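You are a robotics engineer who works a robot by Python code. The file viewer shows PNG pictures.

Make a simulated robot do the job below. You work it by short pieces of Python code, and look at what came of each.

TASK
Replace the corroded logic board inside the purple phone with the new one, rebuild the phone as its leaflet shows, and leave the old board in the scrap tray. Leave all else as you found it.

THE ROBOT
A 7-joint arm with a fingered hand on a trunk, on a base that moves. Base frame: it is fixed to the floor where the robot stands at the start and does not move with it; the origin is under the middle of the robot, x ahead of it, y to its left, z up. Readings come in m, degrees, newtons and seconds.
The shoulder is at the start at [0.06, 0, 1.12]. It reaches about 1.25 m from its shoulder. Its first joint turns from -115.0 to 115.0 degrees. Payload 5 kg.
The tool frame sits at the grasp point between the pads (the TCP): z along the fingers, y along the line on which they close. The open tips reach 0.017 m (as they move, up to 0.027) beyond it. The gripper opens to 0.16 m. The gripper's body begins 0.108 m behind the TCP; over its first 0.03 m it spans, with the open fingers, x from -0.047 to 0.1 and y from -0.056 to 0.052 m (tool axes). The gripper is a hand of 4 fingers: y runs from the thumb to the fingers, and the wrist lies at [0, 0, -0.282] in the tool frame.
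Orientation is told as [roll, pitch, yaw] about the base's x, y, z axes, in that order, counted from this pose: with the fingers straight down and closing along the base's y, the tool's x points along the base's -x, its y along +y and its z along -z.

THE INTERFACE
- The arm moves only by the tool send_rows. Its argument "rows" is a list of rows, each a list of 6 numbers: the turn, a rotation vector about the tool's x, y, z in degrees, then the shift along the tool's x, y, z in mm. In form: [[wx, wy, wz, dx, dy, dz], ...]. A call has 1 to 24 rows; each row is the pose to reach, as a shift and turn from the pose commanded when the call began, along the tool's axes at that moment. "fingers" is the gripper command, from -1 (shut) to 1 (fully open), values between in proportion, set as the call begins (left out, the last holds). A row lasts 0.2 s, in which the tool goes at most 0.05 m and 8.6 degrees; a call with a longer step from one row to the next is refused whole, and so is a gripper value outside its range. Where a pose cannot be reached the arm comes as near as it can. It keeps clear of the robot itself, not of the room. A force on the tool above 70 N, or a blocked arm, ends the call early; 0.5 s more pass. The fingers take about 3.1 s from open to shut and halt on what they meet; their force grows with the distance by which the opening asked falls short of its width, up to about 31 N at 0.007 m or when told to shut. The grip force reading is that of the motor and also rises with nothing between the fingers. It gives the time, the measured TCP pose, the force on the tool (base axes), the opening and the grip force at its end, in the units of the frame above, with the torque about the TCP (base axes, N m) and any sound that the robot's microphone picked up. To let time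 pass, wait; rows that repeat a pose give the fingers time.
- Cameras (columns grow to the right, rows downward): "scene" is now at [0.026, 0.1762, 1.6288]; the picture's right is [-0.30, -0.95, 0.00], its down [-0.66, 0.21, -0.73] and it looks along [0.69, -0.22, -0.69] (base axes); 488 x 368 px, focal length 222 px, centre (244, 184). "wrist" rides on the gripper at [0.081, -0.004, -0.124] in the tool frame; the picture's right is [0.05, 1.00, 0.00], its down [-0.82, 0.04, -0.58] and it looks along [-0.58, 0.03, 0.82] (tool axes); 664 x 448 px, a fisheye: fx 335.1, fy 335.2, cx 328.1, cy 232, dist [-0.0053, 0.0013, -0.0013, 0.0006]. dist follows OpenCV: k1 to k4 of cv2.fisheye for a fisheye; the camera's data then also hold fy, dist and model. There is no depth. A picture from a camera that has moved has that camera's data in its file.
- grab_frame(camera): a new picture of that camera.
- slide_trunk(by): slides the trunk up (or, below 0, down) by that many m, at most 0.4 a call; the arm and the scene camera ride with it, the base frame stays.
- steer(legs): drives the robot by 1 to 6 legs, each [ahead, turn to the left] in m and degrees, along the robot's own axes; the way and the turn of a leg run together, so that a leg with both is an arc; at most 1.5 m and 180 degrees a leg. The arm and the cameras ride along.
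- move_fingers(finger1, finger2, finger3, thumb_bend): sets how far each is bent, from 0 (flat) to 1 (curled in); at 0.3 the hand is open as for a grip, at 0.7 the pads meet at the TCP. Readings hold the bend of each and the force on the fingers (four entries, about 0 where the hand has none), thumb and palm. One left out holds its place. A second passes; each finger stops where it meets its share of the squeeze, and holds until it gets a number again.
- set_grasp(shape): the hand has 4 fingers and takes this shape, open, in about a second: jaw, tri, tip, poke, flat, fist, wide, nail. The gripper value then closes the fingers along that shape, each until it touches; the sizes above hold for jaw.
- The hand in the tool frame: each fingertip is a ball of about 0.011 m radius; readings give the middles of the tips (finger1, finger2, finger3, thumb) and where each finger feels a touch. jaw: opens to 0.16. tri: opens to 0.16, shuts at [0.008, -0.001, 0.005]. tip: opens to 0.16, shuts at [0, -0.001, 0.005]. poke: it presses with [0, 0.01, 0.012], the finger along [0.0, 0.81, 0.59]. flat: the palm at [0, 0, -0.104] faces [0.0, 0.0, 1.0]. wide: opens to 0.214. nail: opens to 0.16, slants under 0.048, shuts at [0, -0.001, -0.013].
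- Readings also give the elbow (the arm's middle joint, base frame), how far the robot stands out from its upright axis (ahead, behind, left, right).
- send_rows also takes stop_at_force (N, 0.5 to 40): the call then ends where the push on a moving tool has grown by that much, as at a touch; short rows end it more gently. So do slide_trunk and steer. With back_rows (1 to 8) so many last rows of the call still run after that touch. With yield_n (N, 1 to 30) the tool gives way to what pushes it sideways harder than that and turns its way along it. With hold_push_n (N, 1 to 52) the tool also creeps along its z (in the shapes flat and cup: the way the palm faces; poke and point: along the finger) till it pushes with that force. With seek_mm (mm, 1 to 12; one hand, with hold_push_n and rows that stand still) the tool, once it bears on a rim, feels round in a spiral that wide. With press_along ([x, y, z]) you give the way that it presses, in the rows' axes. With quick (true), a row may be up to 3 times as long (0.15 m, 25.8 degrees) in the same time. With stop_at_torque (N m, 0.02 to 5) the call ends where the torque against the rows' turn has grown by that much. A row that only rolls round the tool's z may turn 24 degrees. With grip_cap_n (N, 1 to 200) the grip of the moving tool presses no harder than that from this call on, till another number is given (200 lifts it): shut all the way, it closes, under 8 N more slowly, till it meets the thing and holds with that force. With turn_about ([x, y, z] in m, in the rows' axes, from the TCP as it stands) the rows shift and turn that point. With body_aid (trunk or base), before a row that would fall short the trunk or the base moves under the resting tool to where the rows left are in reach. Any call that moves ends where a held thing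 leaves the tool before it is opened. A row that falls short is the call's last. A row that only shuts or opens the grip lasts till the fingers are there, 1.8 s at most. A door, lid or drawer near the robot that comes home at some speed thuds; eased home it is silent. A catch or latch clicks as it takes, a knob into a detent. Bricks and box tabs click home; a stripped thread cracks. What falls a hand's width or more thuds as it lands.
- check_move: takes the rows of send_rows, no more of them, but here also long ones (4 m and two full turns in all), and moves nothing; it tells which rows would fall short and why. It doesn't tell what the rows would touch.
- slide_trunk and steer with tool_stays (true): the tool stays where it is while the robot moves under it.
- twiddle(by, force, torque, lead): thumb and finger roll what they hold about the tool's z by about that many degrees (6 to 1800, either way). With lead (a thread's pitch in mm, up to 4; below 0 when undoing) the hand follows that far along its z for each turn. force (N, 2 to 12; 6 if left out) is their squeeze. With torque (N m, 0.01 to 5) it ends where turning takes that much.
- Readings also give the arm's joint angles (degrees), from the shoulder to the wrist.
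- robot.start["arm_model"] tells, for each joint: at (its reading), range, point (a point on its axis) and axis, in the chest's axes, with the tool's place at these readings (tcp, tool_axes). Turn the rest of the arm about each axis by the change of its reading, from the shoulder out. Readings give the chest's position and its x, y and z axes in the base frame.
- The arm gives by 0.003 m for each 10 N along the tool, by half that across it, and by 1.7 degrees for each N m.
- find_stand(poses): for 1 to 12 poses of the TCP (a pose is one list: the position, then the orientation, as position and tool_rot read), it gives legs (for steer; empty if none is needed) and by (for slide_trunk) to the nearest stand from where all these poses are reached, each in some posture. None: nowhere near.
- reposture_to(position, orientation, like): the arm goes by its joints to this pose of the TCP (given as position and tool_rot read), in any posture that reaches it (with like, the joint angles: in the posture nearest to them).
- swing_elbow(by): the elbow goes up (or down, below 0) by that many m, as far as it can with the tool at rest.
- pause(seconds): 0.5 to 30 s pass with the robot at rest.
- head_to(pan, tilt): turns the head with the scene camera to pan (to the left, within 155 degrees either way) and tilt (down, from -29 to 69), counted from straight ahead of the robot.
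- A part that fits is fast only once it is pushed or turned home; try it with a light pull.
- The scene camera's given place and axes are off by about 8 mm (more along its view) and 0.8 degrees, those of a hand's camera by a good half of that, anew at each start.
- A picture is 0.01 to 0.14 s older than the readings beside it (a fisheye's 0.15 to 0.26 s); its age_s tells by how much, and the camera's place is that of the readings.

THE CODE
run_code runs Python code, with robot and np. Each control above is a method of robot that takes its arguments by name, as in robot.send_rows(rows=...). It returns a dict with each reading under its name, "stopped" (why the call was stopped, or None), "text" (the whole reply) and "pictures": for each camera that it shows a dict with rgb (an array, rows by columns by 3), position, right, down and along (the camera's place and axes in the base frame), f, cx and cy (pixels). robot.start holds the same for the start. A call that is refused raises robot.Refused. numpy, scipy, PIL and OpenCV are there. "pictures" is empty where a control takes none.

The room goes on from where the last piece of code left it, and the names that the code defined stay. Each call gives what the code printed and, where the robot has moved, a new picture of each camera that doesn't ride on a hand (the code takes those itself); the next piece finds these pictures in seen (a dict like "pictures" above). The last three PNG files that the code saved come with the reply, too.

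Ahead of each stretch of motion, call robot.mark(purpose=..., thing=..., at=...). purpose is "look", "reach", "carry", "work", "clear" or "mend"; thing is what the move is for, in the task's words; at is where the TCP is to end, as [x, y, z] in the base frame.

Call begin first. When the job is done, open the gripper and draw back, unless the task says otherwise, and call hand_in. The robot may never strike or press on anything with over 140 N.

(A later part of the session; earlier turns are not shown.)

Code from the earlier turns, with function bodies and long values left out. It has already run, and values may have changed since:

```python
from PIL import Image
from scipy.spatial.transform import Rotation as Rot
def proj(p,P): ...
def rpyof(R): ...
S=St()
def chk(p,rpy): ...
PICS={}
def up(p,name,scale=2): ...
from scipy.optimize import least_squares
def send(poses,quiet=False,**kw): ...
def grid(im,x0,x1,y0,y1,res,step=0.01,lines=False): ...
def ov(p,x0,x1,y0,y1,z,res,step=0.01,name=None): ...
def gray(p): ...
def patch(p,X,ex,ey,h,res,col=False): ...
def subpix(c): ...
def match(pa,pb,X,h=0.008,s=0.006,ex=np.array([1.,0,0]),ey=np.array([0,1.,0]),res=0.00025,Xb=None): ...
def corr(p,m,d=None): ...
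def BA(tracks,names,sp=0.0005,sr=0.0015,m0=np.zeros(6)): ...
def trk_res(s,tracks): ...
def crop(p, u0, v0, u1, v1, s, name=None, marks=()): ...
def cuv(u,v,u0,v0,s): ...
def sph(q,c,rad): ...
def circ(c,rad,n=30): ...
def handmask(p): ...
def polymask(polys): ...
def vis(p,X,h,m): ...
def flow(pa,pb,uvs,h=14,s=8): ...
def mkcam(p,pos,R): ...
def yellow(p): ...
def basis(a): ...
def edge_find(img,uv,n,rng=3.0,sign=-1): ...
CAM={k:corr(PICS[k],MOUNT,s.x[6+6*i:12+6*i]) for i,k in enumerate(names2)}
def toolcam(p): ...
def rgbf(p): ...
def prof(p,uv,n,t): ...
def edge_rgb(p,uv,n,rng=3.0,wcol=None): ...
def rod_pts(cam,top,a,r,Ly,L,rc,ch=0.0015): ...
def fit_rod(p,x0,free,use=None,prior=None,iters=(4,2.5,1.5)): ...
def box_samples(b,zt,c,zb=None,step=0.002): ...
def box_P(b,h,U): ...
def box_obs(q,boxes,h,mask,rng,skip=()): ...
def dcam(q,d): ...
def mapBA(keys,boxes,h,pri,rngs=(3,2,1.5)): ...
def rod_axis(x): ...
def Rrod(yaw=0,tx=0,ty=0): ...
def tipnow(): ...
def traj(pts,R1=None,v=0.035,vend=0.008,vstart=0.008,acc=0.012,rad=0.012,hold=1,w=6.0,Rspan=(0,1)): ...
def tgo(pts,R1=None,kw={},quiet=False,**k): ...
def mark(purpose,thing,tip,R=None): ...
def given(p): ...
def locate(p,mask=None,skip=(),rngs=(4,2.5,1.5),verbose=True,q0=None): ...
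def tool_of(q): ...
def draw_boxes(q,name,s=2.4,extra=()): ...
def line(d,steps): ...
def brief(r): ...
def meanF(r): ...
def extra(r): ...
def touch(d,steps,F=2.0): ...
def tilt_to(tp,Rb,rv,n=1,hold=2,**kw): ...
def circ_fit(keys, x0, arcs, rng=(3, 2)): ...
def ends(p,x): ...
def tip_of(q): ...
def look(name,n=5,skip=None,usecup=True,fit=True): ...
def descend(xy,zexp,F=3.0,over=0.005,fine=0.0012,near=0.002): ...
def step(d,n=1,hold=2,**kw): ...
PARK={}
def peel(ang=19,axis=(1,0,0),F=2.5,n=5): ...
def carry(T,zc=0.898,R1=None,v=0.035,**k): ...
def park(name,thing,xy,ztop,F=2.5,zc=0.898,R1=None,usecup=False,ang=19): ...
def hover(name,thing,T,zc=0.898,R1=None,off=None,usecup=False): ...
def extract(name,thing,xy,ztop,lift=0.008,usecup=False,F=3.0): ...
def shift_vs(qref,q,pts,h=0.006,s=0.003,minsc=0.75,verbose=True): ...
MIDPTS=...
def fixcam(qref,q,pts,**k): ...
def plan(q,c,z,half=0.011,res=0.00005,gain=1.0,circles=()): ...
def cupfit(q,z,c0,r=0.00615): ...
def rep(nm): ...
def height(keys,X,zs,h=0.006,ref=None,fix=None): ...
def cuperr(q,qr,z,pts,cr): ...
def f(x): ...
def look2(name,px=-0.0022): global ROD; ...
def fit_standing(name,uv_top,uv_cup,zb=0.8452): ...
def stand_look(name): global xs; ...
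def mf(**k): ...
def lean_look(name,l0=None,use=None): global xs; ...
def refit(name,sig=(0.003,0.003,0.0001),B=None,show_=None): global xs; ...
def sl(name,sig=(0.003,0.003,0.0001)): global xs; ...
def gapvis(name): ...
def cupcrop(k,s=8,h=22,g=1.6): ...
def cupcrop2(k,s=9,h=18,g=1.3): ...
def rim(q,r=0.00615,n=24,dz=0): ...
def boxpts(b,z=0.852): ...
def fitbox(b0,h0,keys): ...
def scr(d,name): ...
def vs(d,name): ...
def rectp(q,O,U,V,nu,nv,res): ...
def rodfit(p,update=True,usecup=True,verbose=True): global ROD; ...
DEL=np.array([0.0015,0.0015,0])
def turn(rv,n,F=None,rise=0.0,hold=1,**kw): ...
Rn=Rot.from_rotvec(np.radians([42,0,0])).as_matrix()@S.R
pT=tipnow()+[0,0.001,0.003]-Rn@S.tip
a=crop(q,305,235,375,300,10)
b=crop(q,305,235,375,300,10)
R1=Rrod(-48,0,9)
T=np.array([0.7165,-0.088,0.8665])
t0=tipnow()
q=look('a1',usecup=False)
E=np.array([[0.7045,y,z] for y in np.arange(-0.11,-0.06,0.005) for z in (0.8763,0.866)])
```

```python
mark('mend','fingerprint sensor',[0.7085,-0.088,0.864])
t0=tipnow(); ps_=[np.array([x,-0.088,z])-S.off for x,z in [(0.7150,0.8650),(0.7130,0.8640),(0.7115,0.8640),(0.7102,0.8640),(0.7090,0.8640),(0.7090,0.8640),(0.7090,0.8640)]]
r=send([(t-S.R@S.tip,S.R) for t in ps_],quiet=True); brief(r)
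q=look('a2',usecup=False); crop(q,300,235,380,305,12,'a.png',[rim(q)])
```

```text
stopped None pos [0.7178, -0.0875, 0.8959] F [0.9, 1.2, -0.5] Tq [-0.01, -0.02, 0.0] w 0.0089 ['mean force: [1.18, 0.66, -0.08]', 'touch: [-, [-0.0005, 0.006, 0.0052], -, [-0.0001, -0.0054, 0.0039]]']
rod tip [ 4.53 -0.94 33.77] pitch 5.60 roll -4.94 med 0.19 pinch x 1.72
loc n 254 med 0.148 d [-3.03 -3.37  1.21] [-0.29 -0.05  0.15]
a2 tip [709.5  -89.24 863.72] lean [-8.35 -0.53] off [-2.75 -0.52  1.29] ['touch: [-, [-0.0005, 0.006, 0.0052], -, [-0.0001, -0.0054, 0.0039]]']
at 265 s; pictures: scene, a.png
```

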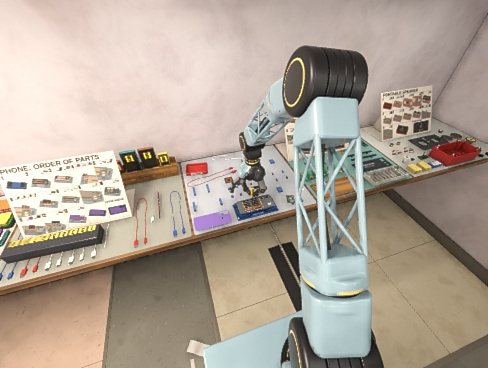

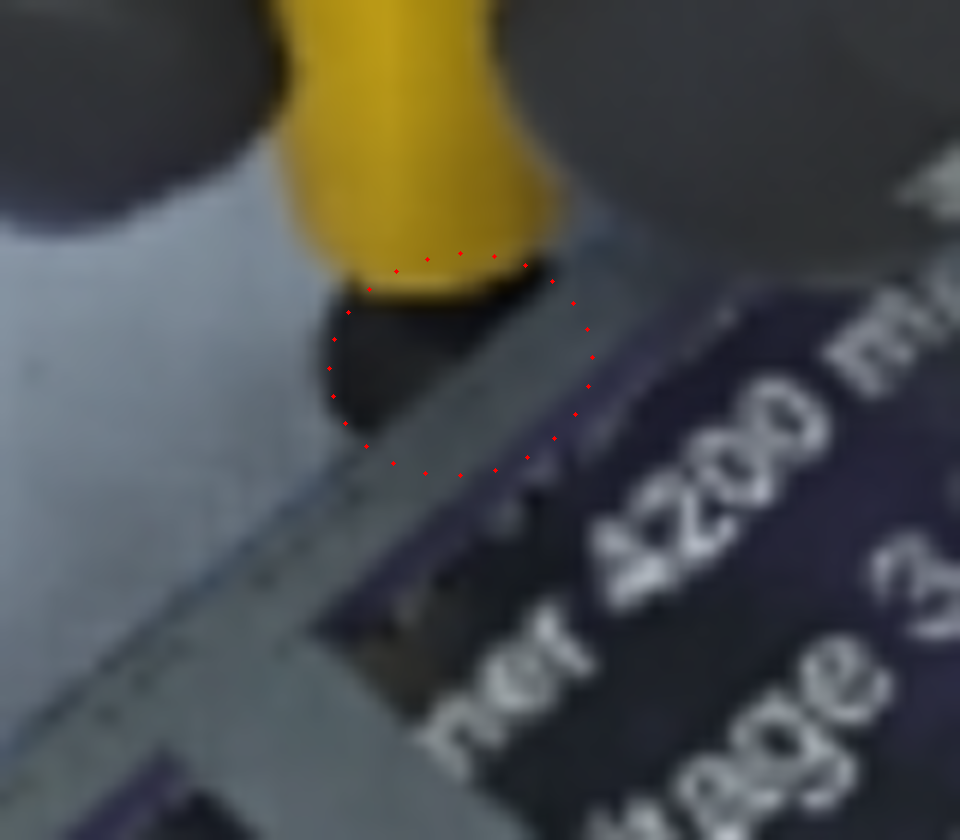

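```python
mark('mend','fingerprint sensor',tipnow()+[-0.001,0,0.005])
def hk(d,name):
    r=step(d,1,2); F=meanF(r); q=look(name,usecup=False); return F
F=hk([-0.001,0,0.001],'a3')
for i in range(4):
    F0=F; F=hk([0,0,0.001],'a%d'%(4+i))
    if F[2]<-7 or (F0[2]<-2 and F[2]>F0[2]+1.5): break
```

```text
tip [711.2 -88.7 863.4] F [ 2.44  0.98 -1.4 ] Tq [0.02, -0.11, 0.01] grip 31.1 []
rod tip [ 3.87 -0.27 33.8 ] pitch 4.28 roll -3.94 med 0.18 pinch x 1.72
loc n 255 med 0.172 d [-1.59 -3.27  0.  ] [-0.2   0.09  0.24]
a3 tip [709.8  -89.45 864.24] lean [-6.7 -0.8] off [-2.39 -0.69  0.85] ['touch: [-, [0.0002, 0.006, 0.0047], -, [0.0004, -0.007, 0.0039]]']
tip [712.2 -88.8 864.4] F [ 1.9   0.72 -2.87] Tq [0.02, -0.08, 0.0] grip 31.3 []
rod tip [ 3.75 -0.49 33.78] pitch 3.94 roll -4.31 med 0.11 pinch x 1.77
loc n 256 med 0.142 d [-2.05 -3.07  0.22] [-0.15 -0.02  0.22]
a4 tip [709.81 -89.32 864.74] lean [-6.67 -1.28] off [-2.29 -0.32  0.33] ['touch: [-, [-0.0002, 0.0065, 0.0049], -, [-0.0004, -0.0062, 0.0043]]']
tip [712.1 -89.  865.4] F [ 0.64  0.38 -3.72] Tq [0.03, -0.05, 0.0] grip 31.4 []
rod tip [ 3.95 -0.61 33.79] pitch 4.12 roll -4.47 med 0.09 pinch x 1.88
loc n 253 med 0.128 d [-2.31 -2.12  0.84] [-0.21  0.05  0.13]
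a5 tip [709.72 -89.18 865.27] lean [-6.92 -1.26] off [-2.16 -0.25 -0.14] ['touch: [-, [-0.0001, 0.0062, 0.0045], -, [0.0005, -0.0062, 0.0039]]']
tip [711.9 -88.9 866.4] F [-0.07  0.18 -4.45] Tq [-0.02, -0.05, 0.0] grip 31.1 []
rod tip [ 4.03 -0.8  33.79] pitch 4.24 roll -4.72 med 0.10 pinch x 1.90
loc n 256 med 0.161 d [-2.27 -2.23  0.87] [-0.2   0.05  0.15]
a6 tip [709.73 -89.33 865.77] lean [-7.2  -1.34] off [-1.96 -0.33 -0.64] ['touch: [-, [-0.0003, 0.0063, 0.0045], -, [0.0009, -0.0063, 0.0042]]']
tip [711.7 -89.  867.4] F [ 0.3   0.13 -6.68] Tq [-0.02, -0.07, -0.01] grip 31.5 []
rod tip [ 3.68 -0.63 33.8 ] pitch 3.37 roll -4.43 med 0.11 pinch x 1.98
loc n 253 med 0.145 d [-1.66 -2.09  1.04] [-0.14  0.07  0.23]
a7 tip [709.61 -89.18 866.52] lean [-6.39 -1.78] off [-2.44 -0.03 -0.87] ['touch: [-, [-0.0006, 0.0063, 0.0054], -, [-0.0003, -0.0059, 0.0039]]']
at 268 s; pictures: scene
```

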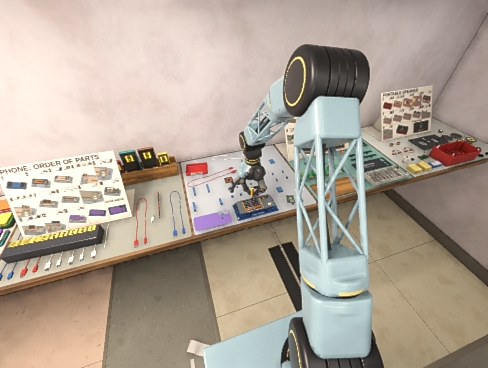

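```python
for i in range(5):
    F0=F; F=hk([-0.0004,0,0.0008],'a%d'%(8+i))
    if F[2]<-13 or F[2]>F0[2]+1.5: break
up(PICS['a%d'%(8+i)],'b.png',2)
```

```text
tip [711.6 -89.1 868.2] F [ 0.88  0.16 -2.29] Tq [-0.01, -0.05, 0.01] grip 30.5 ['heard: pop']
rod tip [ 4.09 -0.92 33.8 ] pitch 4.58 roll -5.04 med 0.12 pinch x 1.79
loc n 253 med 0.164 d [-2.6  -3.02 -0.43] [-0.21 -0.04  0.31]
a8 tip [709.65 -89.89 868.04] lean [-7.58 -1.28] off [-1.51 -0.86 -0.17] ['touch: [-, [0.0005, 0.0058, 0.0052], -, [-0.0008, -0.006, 0.0042]]']
at 269 s; pictures: scene, b.png
```

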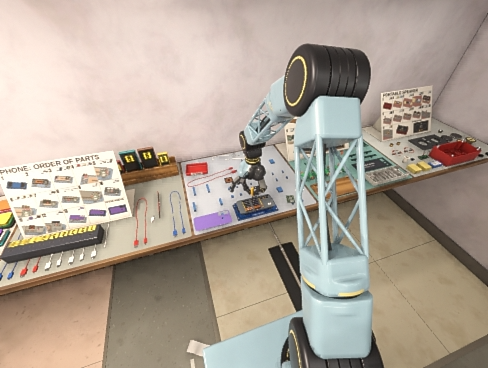

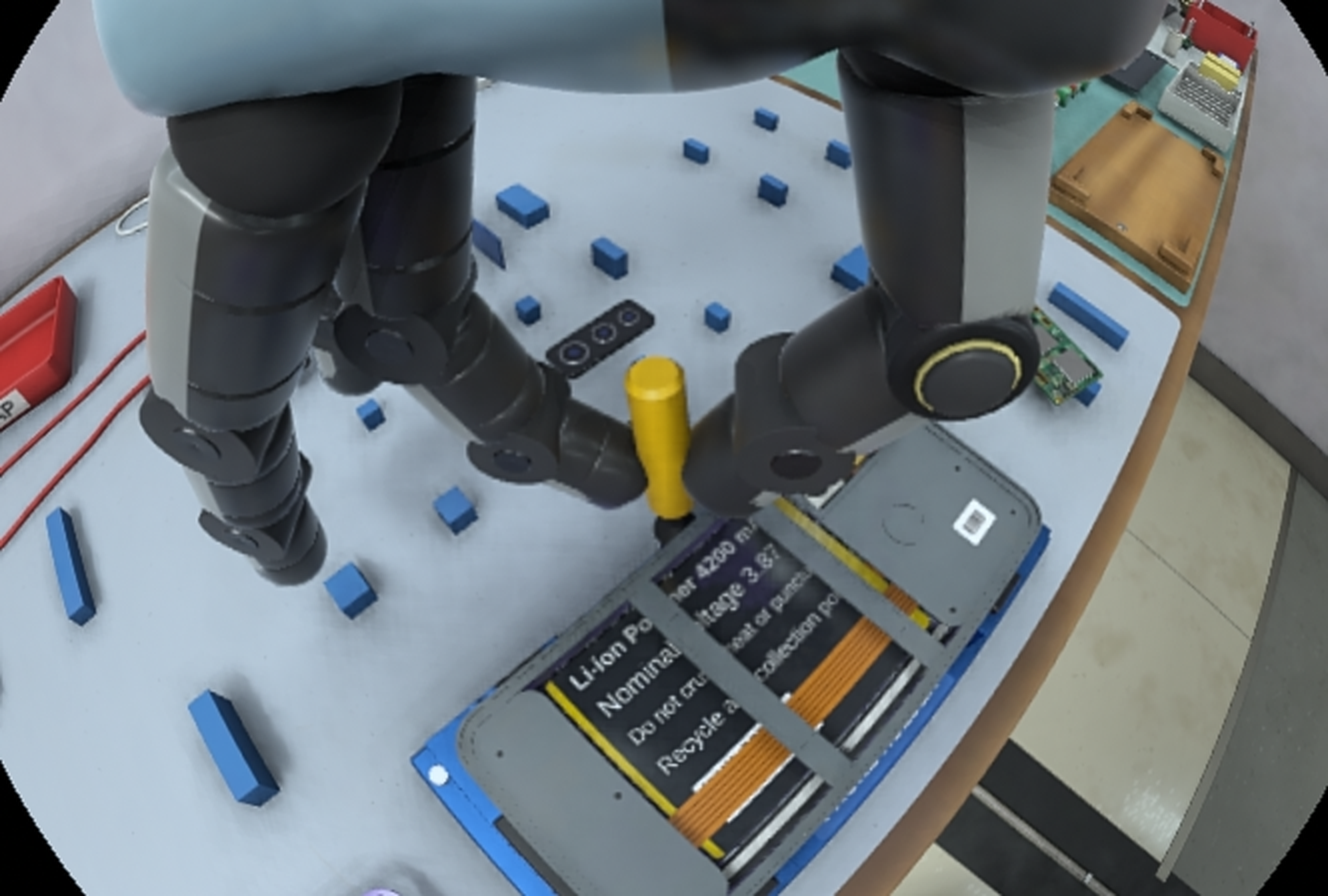

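```python
a=ov(CAM['a1'],0.615,0.72,-0.18,0.005,0.8756,0.00016); b=ov(CAM['a8'],0.615,0.72,-0.18,0.005,0.8756,0.00016)
Image.fromarray(np.clip(np.vstack([a,b])*1.3,0,255).astype(np.uint8)).save('a.png')
print(MIDPTS)
```

```text
[(0.6465, -0.149, 0.8755, 0.009), (0.6606, -0.1605, 0.8755, 0.003), (0.6388, -0.1605, 0.8755, 0.003), (0.6368, -0.121, 0.8755, 0.003), (0.649, -0.114, 0.873, 0.006)]
at 269 s; pictures: a.png
```

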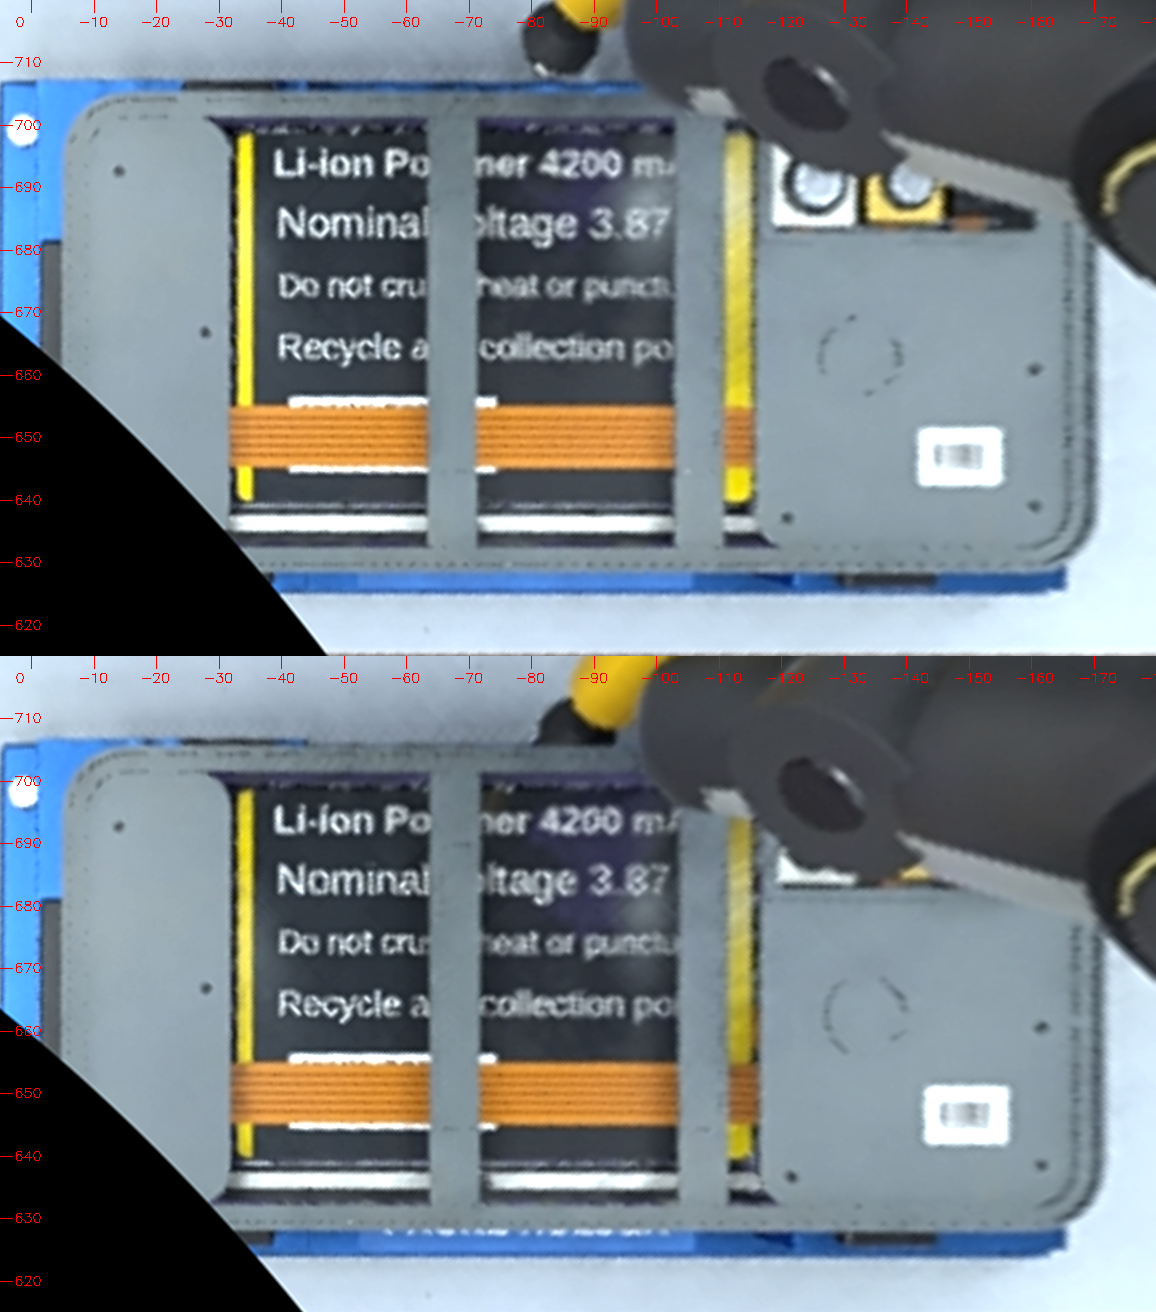

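```python
PT=[(0.690,-0.050,0.8727,0.008),(0.690,-0.082,0.8727,0.007),(0.665,-0.050,0.8727,0.008),(0.665,-0.088,0.8727,0.008),(0.6465,-0.149,0.8756,0.009),(0.6606,-0.1605,0.8756,0.003),(0.6368,-0.121,0.8756,0.003),(0.6925,-0.014,0.8756,0.003),(0.6667,-0.028,0.8756,0.003),(0.650,-0.035,0.873,0.005)]
def phone_pose(qref,q,PT=PT):
    X=np.array([p[:3] for p in PT]); uv=[]; ok=[]
    for p in PT:
        Y,sc=match(qref,q,np.array(p[:3]),p[3],0.003,res=0.0002); uv.append(proj(q,Y)); ok.append(sc>0.75)
    uv=np.array(uv); ok=np.array(ok); c0=np.array([0.6665,-0.088,0.873])
    f=lambda d,X:c0+d[:3]+Rot.from_rotvec(d[3:]).apply(X-c0)
    s=least_squares(lambda d:np.r_[((proj(q,f(d,X))-uv)[ok]/0.2).ravel(),d[:2]/0.0005],np.zeros(6),loss='soft_l1',x_scale=0.001)
    return s.x,(f(s.x,np.array([0.704,-0.088,0.866]))-[0.704,-0.088,0.866]),ok.sum()
for k in ['a2','a3','a4','a5','a6','a7','a8']:
    d,e,n=phone_pose(CAM['a1'],CAM[k]); print(k,'centre',np.round(d[:3]*1000,2),'rot',np.round(np.degrees(d[3:]),2),'far edge',np.round(e*1000,2),n,'tip-edge',np.round((CAM[k]['tipw']-e)*1000,2))
```

```text
a2 centre [-0.03  0.03 -0.03] rot [ 0.02  0.17 -0.03] far edge [-0.05  0.02 -0.14] 10 tip-edge [709.55 -89.26 863.86]
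a3 centre [0.01 0.02 0.01] rot [ 0.03  0.15 -0.04] far edge [-0.01 -0.   -0.09] 10 tip-edge [709.81 -89.45 864.33]
a4 centre [-0.03  0.08  0.12] rot [ 0.02 -0.01 -0.04] far edge [-0.03  0.05  0.13] 10 tip-edge [709.84 -89.38 864.61]
a5 centre [-0.    0.1  -0.07] rot [-0.03  0.16 -0.04] far edge [-0.02  0.06 -0.17] 10 tip-edge [709.75 -89.24 865.44]
a6 centre [-0.03  0.04 -0.01] rot [-0.07 -0.09 -0.03] far edge [-0.02  0.01  0.05] 10 tip-edge [709.74 -89.34 865.72]
a7 centre [-0.01  0.01  0.09] rot [ 0.01  0.17 -0.02] far edge [-0.03  0.   -0.02] 10 tip-edge [709.64 -89.18 866.54]
a8 centre [-0.11  0.06  0.6 ] rot [-0.53  1.04 -0.2 ] far edge [-0.25 -0.13 -0.08] 10 tip-edge [709.9  -89.76 868.11]
at 269 s; pictures: none, as the robot has not moved
```

```python
mark('mend','purple phone',tipnow()+[0.009,0,0.012])
r=step([0.0003,0,-0.0028],2,1)
tgo([tipnow()+[0.007,0,0],tipnow()+[0.009,0,0.006]],quiet=True,hold=3,v=0.006,rad=0.003); print(extra(S.last))
q=look('a9',usecup=False); Image.fromarray(np.clip(crop(q,290,225,400,320,10)*1.5,0,255).astype(np.uint8)).save('a.png')
d,e,n=phone_pose(CAM['a1'],q); print('centre',np.round(d[:3]*1000,2),'rot',np.round(np.degrees(d[3:]),2),'far edge',np.round(e*1000,2),n)
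```

```text
tip [711.5 -89.  865.4] F [ 1.6  -0.2   0.52] Tq [0.0, -0.07, 0.01] grip 31.3 []
[]
rod tip [ 4.62 -1.16 33.79] pitch 5.89 roll -5.48 med 0.18 pinch x 1.66
loc n 245 med 0.138 d [-2.84 -3.06  1.31] [-0.16 -0.04  0.27]
a9 tip [717.04 -88.68 872.29] lean [-8.86 -0.63] off [-2.89  0.12  0.89] ['touch: [-, [0.0002, 0.0067, 0.0049], -, [-0.0002, -0.0058, 0.0039]]']
centre [-0.21  0.12  0.69] rot [-0.39  0.66 -0.17] far edge [-0.29 -0.05  0.26] 10
at 271 s; pictures: scene, a.png
```

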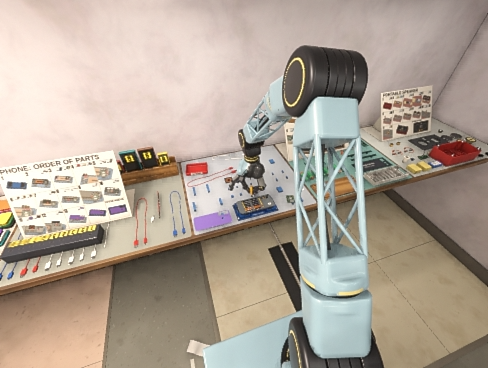

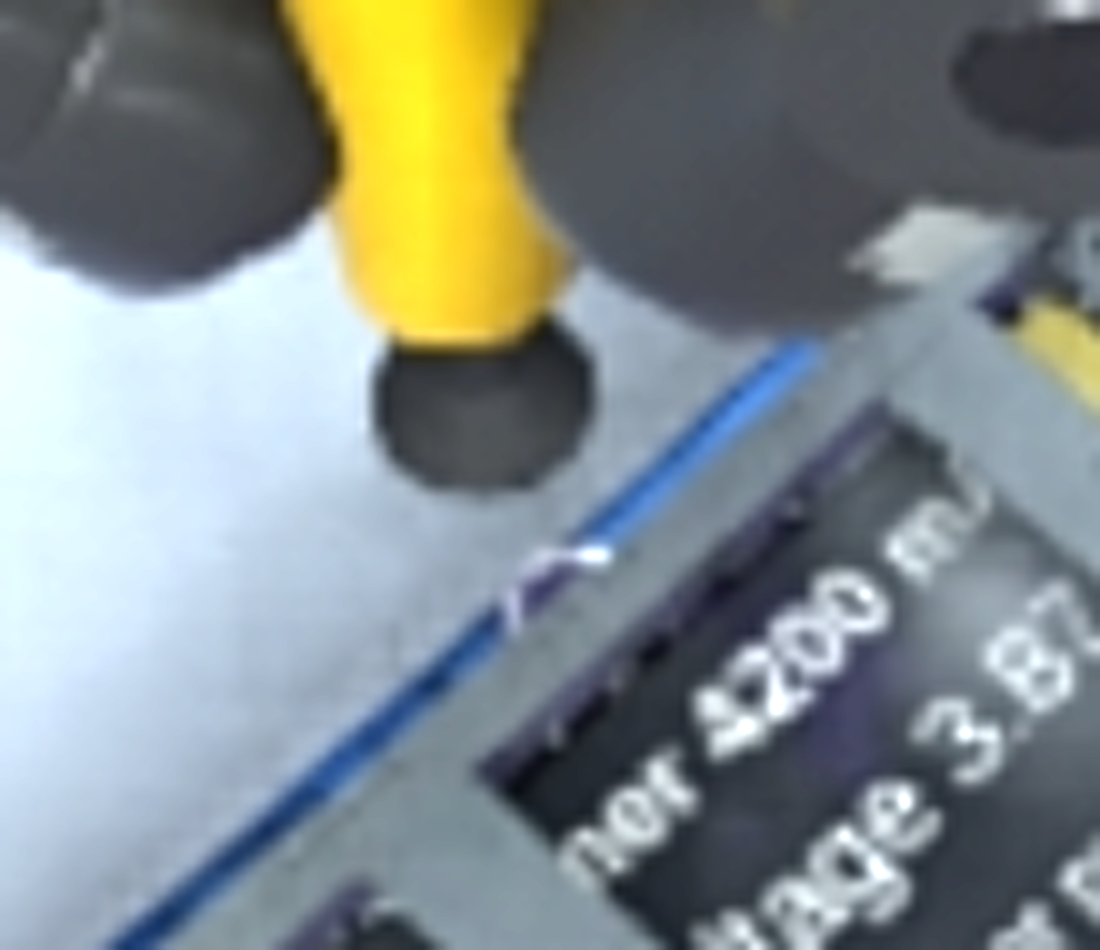

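```python
R1=Rrod(); S.off=np.array([-0.002,0.0005,0.0018])
T=np.array([0.6665,-0.107,0.8835]); mark('mend','purple phone',T,R1)
t0=tipnow(); tgo([t0+[0.001,0,0.020],T-S.off+[0.01,0.003,0.008],T-S.off],R1,quiet=True,hold=3,w=7.5,Rspan=(0.1,0.95),v=0.02); brief(S.last)
q=look('b1',usecup=False)
d,e,n=phone_pose(CAM['a1'],q); print('centre',np.round(d[:3]*1000,2),'rot',np.round(np.degrees(d[3:]),2),'far edge',np.round(e*1000,2),n)
a=ov(CAM['s1'],0.61,0.72,-0.185,0.01,0.8756,0.00016); b=ov(q,0.61,0.72,-0.185,0.01,0.8756,0.00016)
Image.fromarray(np.clip(np.vstack([a,b])*1.3,0,255).astype(np.uint8)).save('a.png')
```

```text
stopped None pos [0.6698, -0.1075, 0.9149] F [-0.1, -0.7, -0.3] Tq [0.01, 0.02, -0.02] w 0.0088 ['mean force: [0.32, 0.35, 0.21]', 'touch: [-, [0.0004, 0.0065, 0.0047], -, [-0.0006, -0.0061, 0.0042]]']
rod tip [ 4.66 -1.17 33.81] pitch 5.71 roll -5.41 med 0.21 pinch x 1.79
loc n 201 med 0.125 d [-0.37 -1.62  1.12] [-0.   -0.19  0.06]
b1 tip [ 668.46 -106.5   883.73] lean [0.07 0.33] off [-0.    1.01  2.05] ['touch: [-, [0.0004, 0.0065, 0.0047], -, [-0.0006, -0.0061, 0.0042]]']
centre [-0.58 -0.17  1.41] rot [ 0.13  0.02 -0.08] far edge [-0.58 -0.21  1.4 ] 7
at 273 s; pictures: scene, a.png
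```

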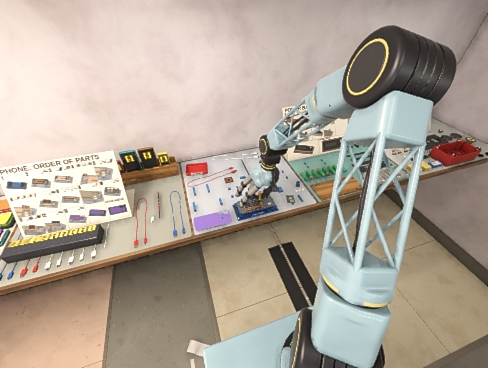

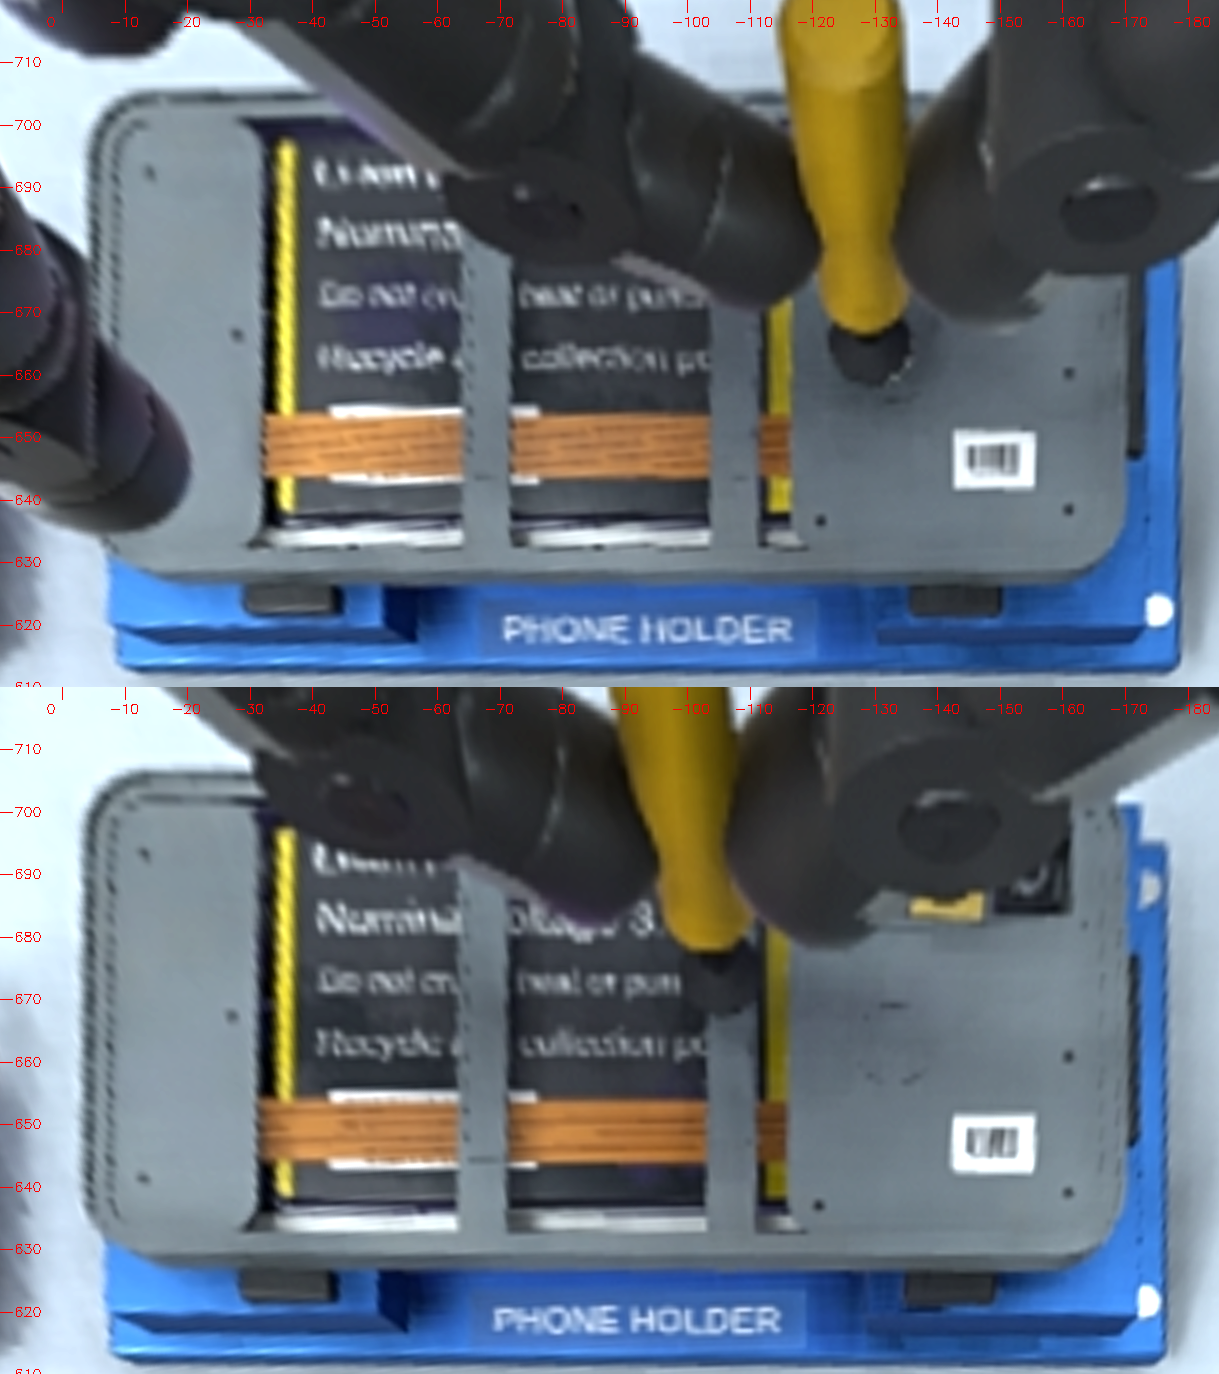

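```python
mark('mend','purple phone',[0.6665,-0.107,0.8750])
r=descend((0.6665,-0.1070),0.8772,F=3.0,over=0.004)
q=look('b2',usecup=False)
def press(Fmax=14,dz=0.0008,n=8,want='snap'):
    heard=[]
    for i in range(n):
        r=step([0,0,-dz],1,1); F=r['force'][2]; heard+=[e for e in extra(r) if 'heard' in e]
        if any(want in h for h in heard) or F>Fmax: break
    return heard
print(press())
q=look('b3',usecup=False)
d,e,n=phone_pose(CAM['a1'],q); print('centre',np.round(d[:3]*1000,2),'rot',np.round(np.degrees(d[3:]),2),n)
```

```text
descend: stopped in row 7:  of 8 tip [ 666.5 -108.   873.7] F [-0.1, 0.0, 0.9] 30.4 ['heard: snap']
rod tip [ 4.55 -1.36 33.8 ] pitch 5.80 roll -5.91 med 0.16 pinch x 1.64
loc n 212 med 0.132 d [ 0.01 -1.03  1.03] [ 0.05 -0.21  0.31]
b2 tip [ 667.01 -106.83  874.97] lean [ 0.02 -0.22] off [0.4  1.38 1.23] ['touch: [-, [0.0001, 0.006, 0.0045], -, [0.0002, -0.006, 0.004]]']
tip [ 666.6 -108.2  872.9] F [-0.2  -0.1   3.12] Tq [0.01, -0.02, -0.05] grip 31.0 []
tip [ 666.6 -108.2  872.1] F [0.5  0.   5.32] Tq [-0.05, 0.01, 0.06] grip 31.5 []
tip [ 666.6 -108.2  871.3] F [-0.3   0.1   5.82] Tq [0.03, -0.04, -0.01] grip 31.1 []
tip [ 666.6 -108.2  870.5] F [0.2  0.3  6.52] Tq [0.03, 0.0, -0.01] grip 31.1 []
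tip [ 666.6 -108.2  869.7] F [ 0.7  -0.1   9.32] Tq [-0.03, -0.03, -0.01] grip 30.8 []
tip [ 666.6 -108.2  868.9] F [-0.1   0.6  12.52] Tq [0.01, -0.03, -0.02] grip 31.0 []
tip [ 666.6 -108.2  868.1] F [ 0.3   2.   12.12] Tq [0.05, -0.03, 0.02] grip 31.3 []
tip [ 666.6 -108.2  867.3] F [ 0.5   0.7  15.62] Tq [0.04, -0.04, 0.0] grip 31.6 []
[]
rod tip [ 4.07 -0.52 33.79] pitch 5.54 roll -4.60 med 0.11 pinch x 1.29
loc n 216 med 0.166 d [ 0.57 -2.61  0.5 ] [-0.02 -0.23  0.26]
b3 tip [ 667.15 -106.95  874.46] lean [0.61 1.11] off [0.06 0.42 6.98] ['touch: [-, [0.0001, 0.0059, 0.0051], -, [0.0001, -0.0056, 0.0035]]']
centre [-1.03 -0.47  0.64] rot [-0.03  0.72 -0.25] 8
at 280 s; pictures: scene
```

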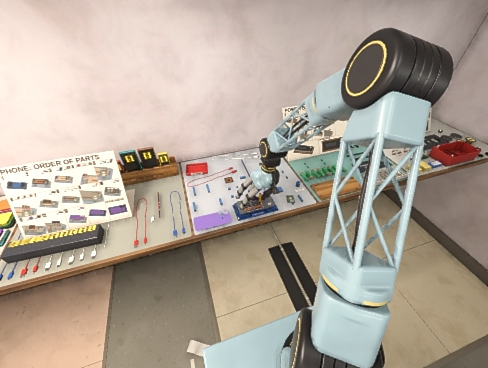

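```python
mark('work','midframe',[0.6665,-0.107,0.885])
ps_=line([0,0,0.016],[3,2.5,1.5,1.2,1.2,1.2,1.4,2,2]); r=send(ps_+[ps_[-1]]*2,quiet=True); brief(r); print(extra(r))
q=look('mid_o',usecup=False); up(PICS['mid_o'],'a.png',2.2)
```

```text
stopped None pos [0.6677, -0.1076, 0.9177] F [0.1, -0.2, 0.5] Tq [0.03, -0.02, 0.03] w 0.0084 ['mean force: [0.42, 0.14, -0.34]', 'touch: [-, [-0.0004, 0.0066, 0.0052], -, [0.0003, -0.0072, 0.0039]]', 'heard: pop']
['heard: pop']
rod tip [ 4.55 -0.9  33.81] pitch 5.12 roll -4.47 med 0.12 pinch x 1.97
loc n 207 med 0.185 d [-0.53 -1.28  0.55] [-0.11 -0.15  0.16]
mid_o tip [ 666.47 -107.26  884.61] lean [0.76 1.12] off [-0.14  0.49  1.24] ['touch: [-, [-0.0004, 0.0066, 0.0052], -, [0.0003, -0.0072, 0.0039]]']
at 282 s; pictures: scene, a.png
```

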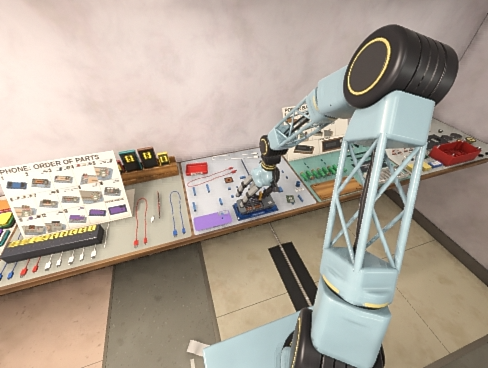

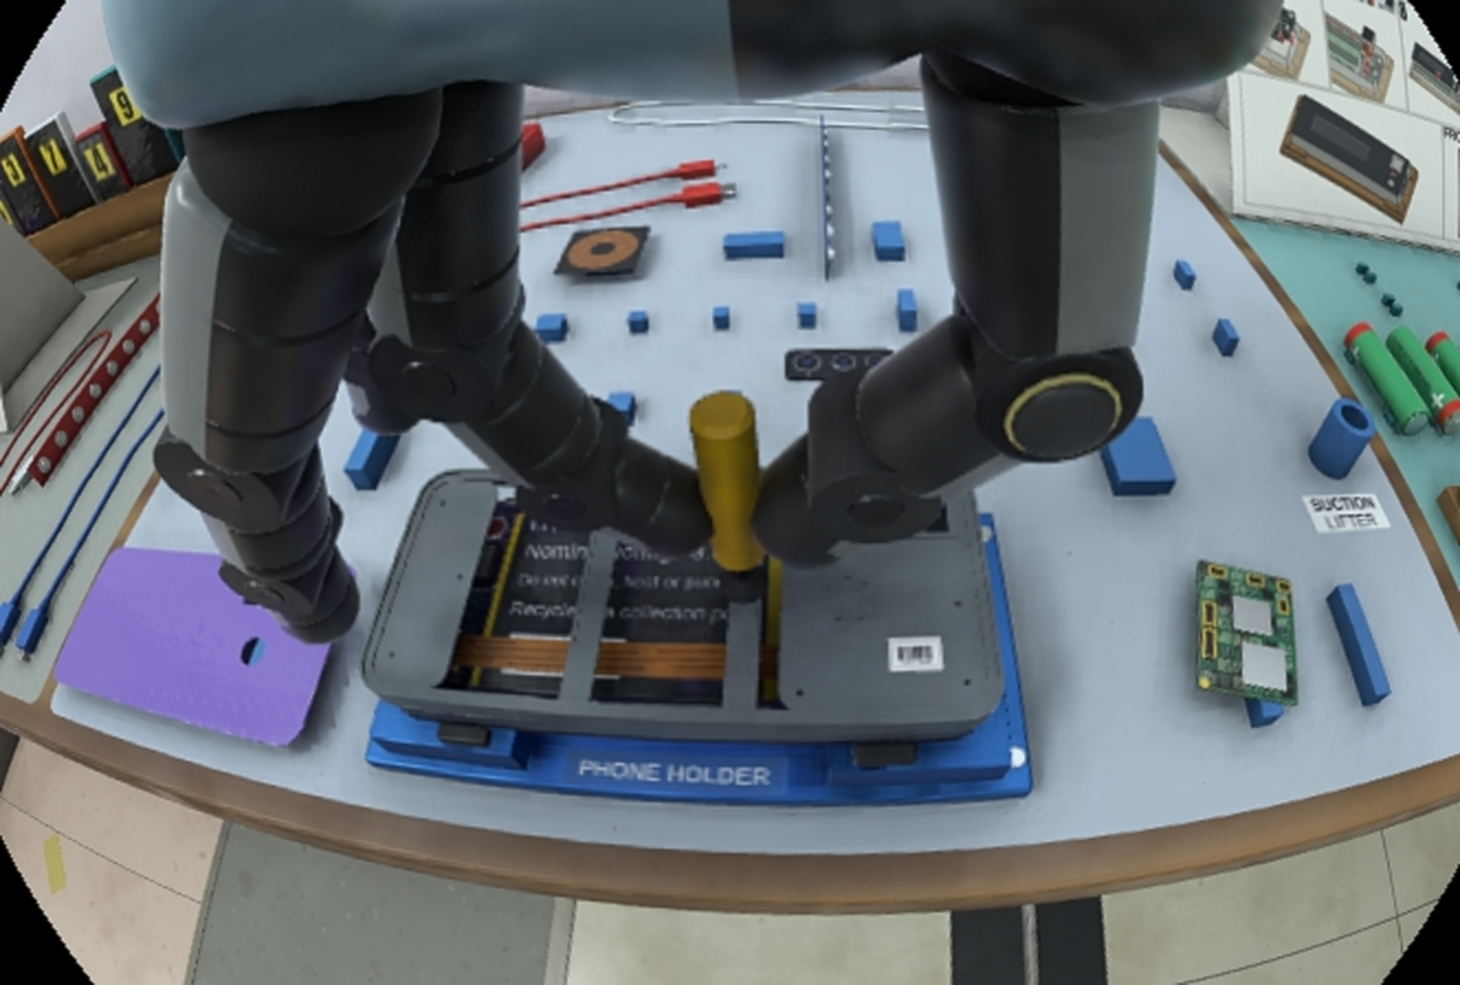

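```python
Rk=S.R.copy()
S.off=np.array([-0.0015,0.0005,0.0015])
mark('carry','midframe',[0.7575,0.102,0.8545])
carry([0.7575,0.102,0.863],0.897,Rk,hold=2)
q=look('mid_h',usecup=False); up(PICS['mid_h'],'a.png',2.2)
```

```text
rod tip [ 4.35 -1.07 33.81] pitch 5.04 roll -4.61 med 0.19 pinch x 1.82
loc n 274 med 0.132 d [-0.95 -2.27  0.88] [-0.22 -0.08  0.21]
mid_h tip [757.29 103.1  863.12] lean [0.74 0.86] off [-1.91  1.76  1.62] ['touch: [-, [-0.0001, 0.0067, 0.0057], -, [0.0003, -0.0073, 0.0041]]']
at 285 s; pictures: scene, a.png
```

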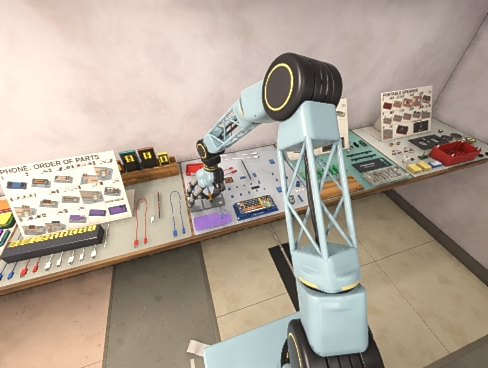

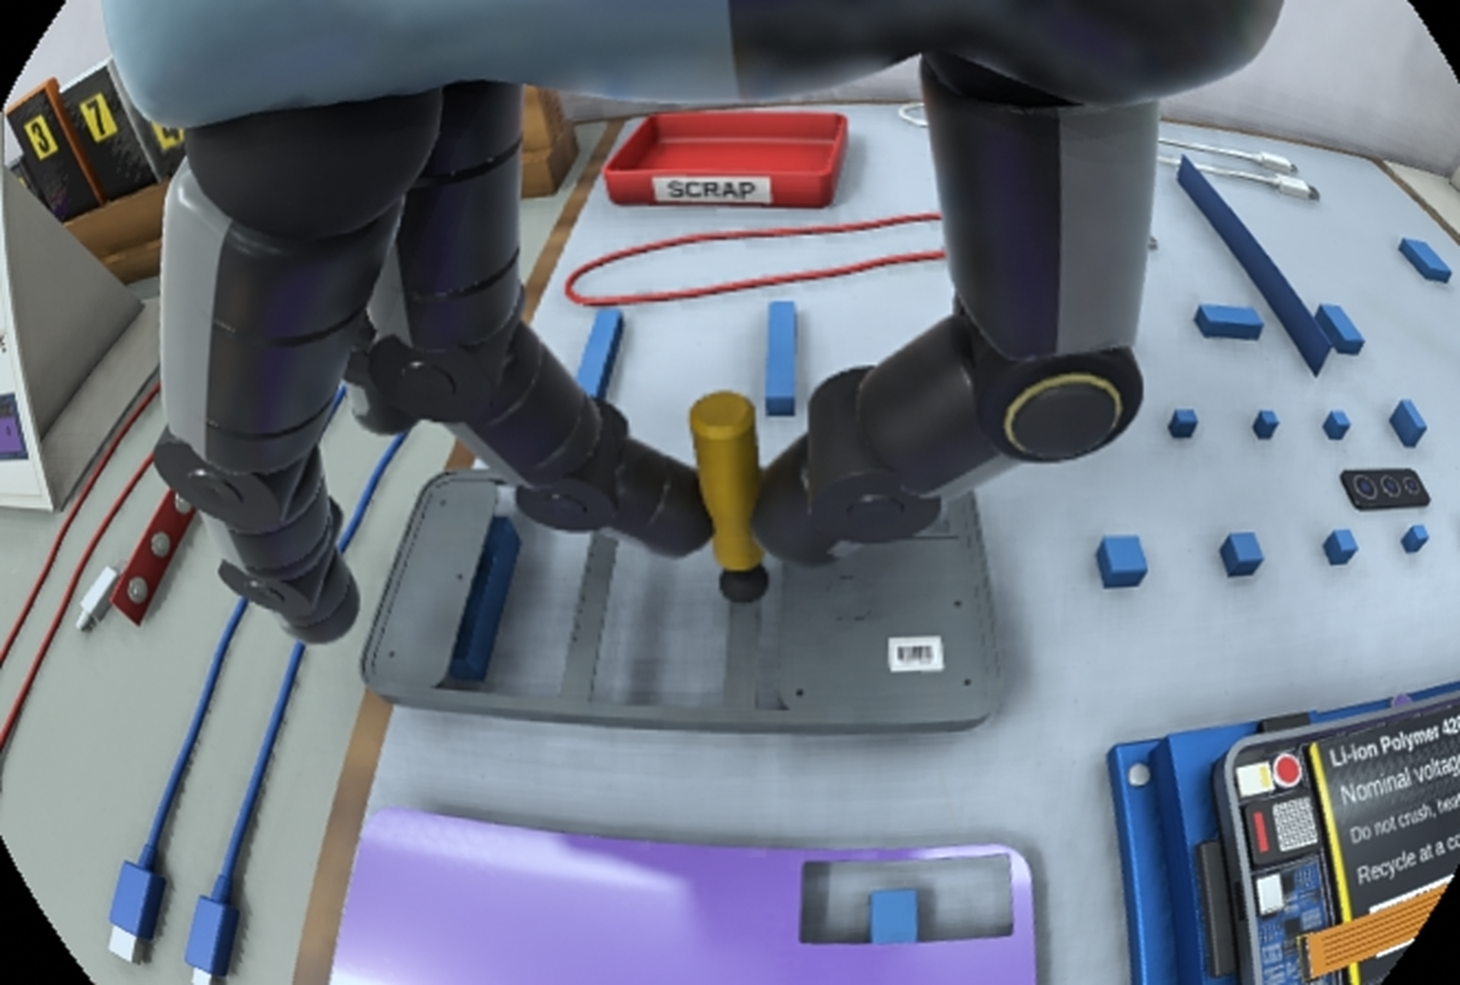

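```python
def setdown(name,thing,xy,ztop,F=2.5,ang=19,axis=(1,0,0),over=0.005):
    r=descend(xy,ztop,F=2.0,over=over)
    q=look(name+'_p',usecup=False); a=crop(q,230,190,450,345,4); PARK[name]=q['tipw'].copy()
    mark('clear',thing,[xy[0],xy[1],ztop+0.01])
    peel(ang,axis=axis,F=F); step([0,0,0.009],3,1)
    q=look(name+'_r',usecup=False); b=crop(q,230,190,450,335+10,4)
    Image.fromarray(np.hstack([a,b])).save('a.png')
setdown('mid','midframe',(0.7585,0.1010),0.8540)
```

```text
descend: stopped in row 3:  of 8 tip [760.4  99.2 857.7] F [0.4, -0.2, 1.3] 31.6 []
rod tip [ 4.6  -1.07 33.81] pitch 5.70 roll -4.79 med 0.12 pinch x 1.73
loc n 272 med 0.121 d [-1.56 -2.49  1.81] [-0.21 -0.05  0.11]
mid_p tip [758.49 100.05 858.87] lean [0.1  0.71] off [-1.67  0.81  1.22] ['touch: [-, [-0.0002, 0.0064, 0.0053], -, [0.0004, -0.006, 0.0037]]']
peel: tip [760.3  99.9 857.5] F [-0.4, -0.7, 3.9] Tq [0.01, 0.02, -0.05] grip 31.2 []
tip [760.3  99.9 866.5] F [ 0.2   0.7  -0.58] Tq [-0.04, -0.01, -0.02] grip 31.3 []
rod tip [ 4.55 -1.27 33.83] pitch 5.41 roll -5.46 med 0.14 pinch x 1.83
loc n 223 med 0.137 d [-0.67 -1.61 -0.76] [-0.15  0.    0.09]
mid_r tip [759.01  99.72 865.47] lean [ 0.4  18.44] off [-1.36  0.01 -0.95] ['touch: [-, [0.0006, 0.0054, 0.0043], -, [-0.0006, -0.0059, 0.0048]]']
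at 288 s; pictures: scene, a.png
```

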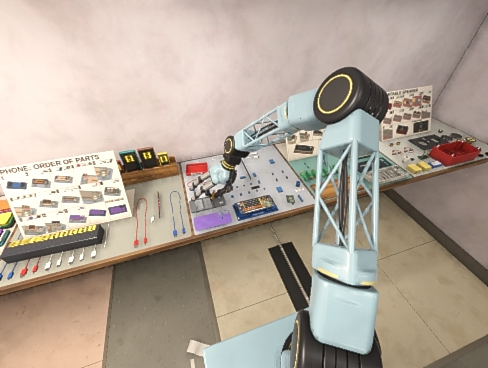

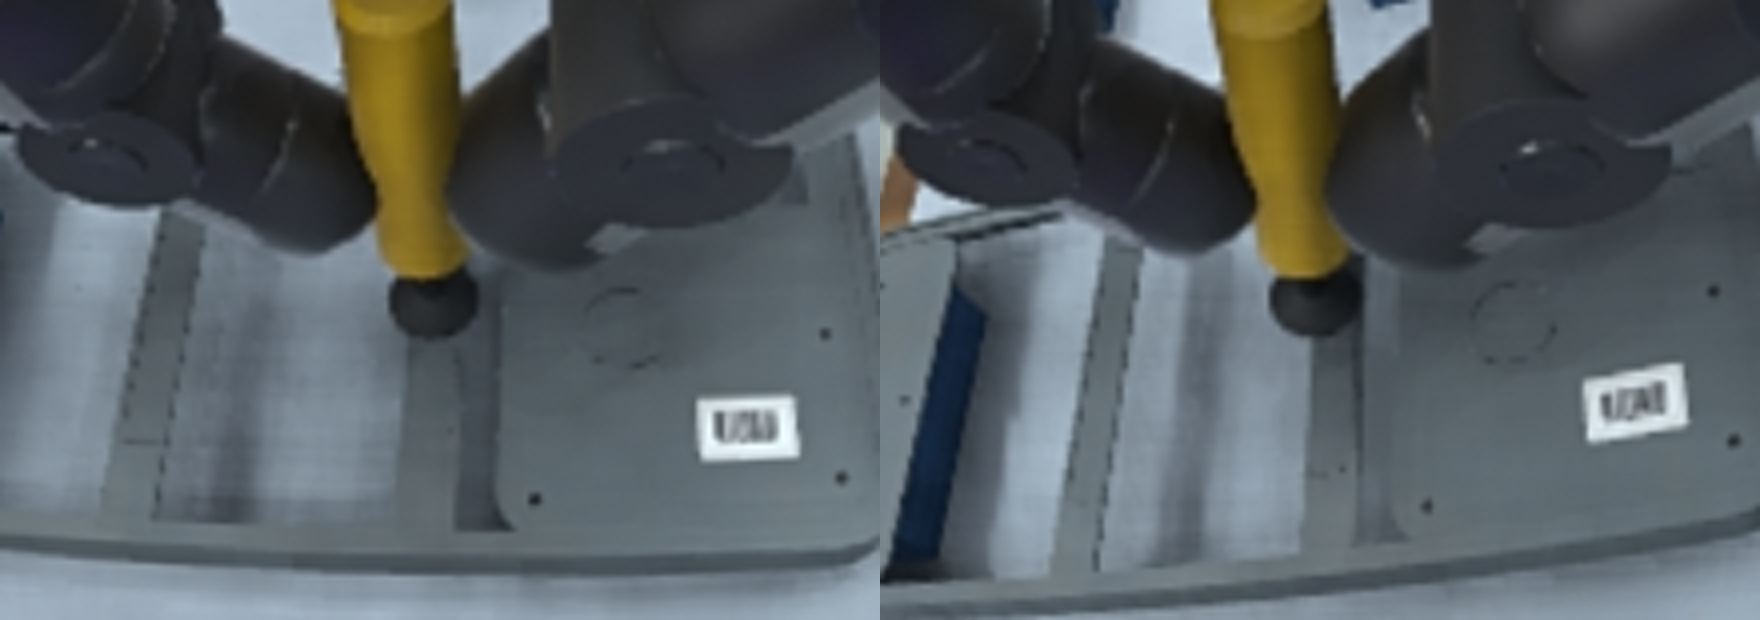

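```python
ov(CAM['mid_r'],0.71,0.80,0.025,0.215,0.8592,0.00016,name='b.png')
R1=Rrod(); S.off=np.array([-0.001,0.0005,0.0015])
T=[0.6880,-0.128,0.905]; mark('reach','connector bracket',T,R1); carry(T,0.905,R1,hold=3)
q=look('e1',usecup=False); ov(q,0.622,0.712,-0.175,0.0,0.872,0.00011,step=0.005,name='a.png')
```

```text
rod tip [ 4.41 -1.39 33.79] pitch 5.18 roll -5.36 med 0.12 pinch x 1.81
loc n 187 med 0.176 d [-0.45 -1.36  0.63] [ 0.08 -0.21  0.26]
e1 tip [ 687.09 -127.68  903.48] lean [0.23 0.35] off [-2.04  0.94 -0.06] ['touch: [-, [0.0, 0.0059, 0.0054], -, [0.0006, -0.0066, 0.0045]]']
at 291 s; pictures: scene, b.png, a.png
```

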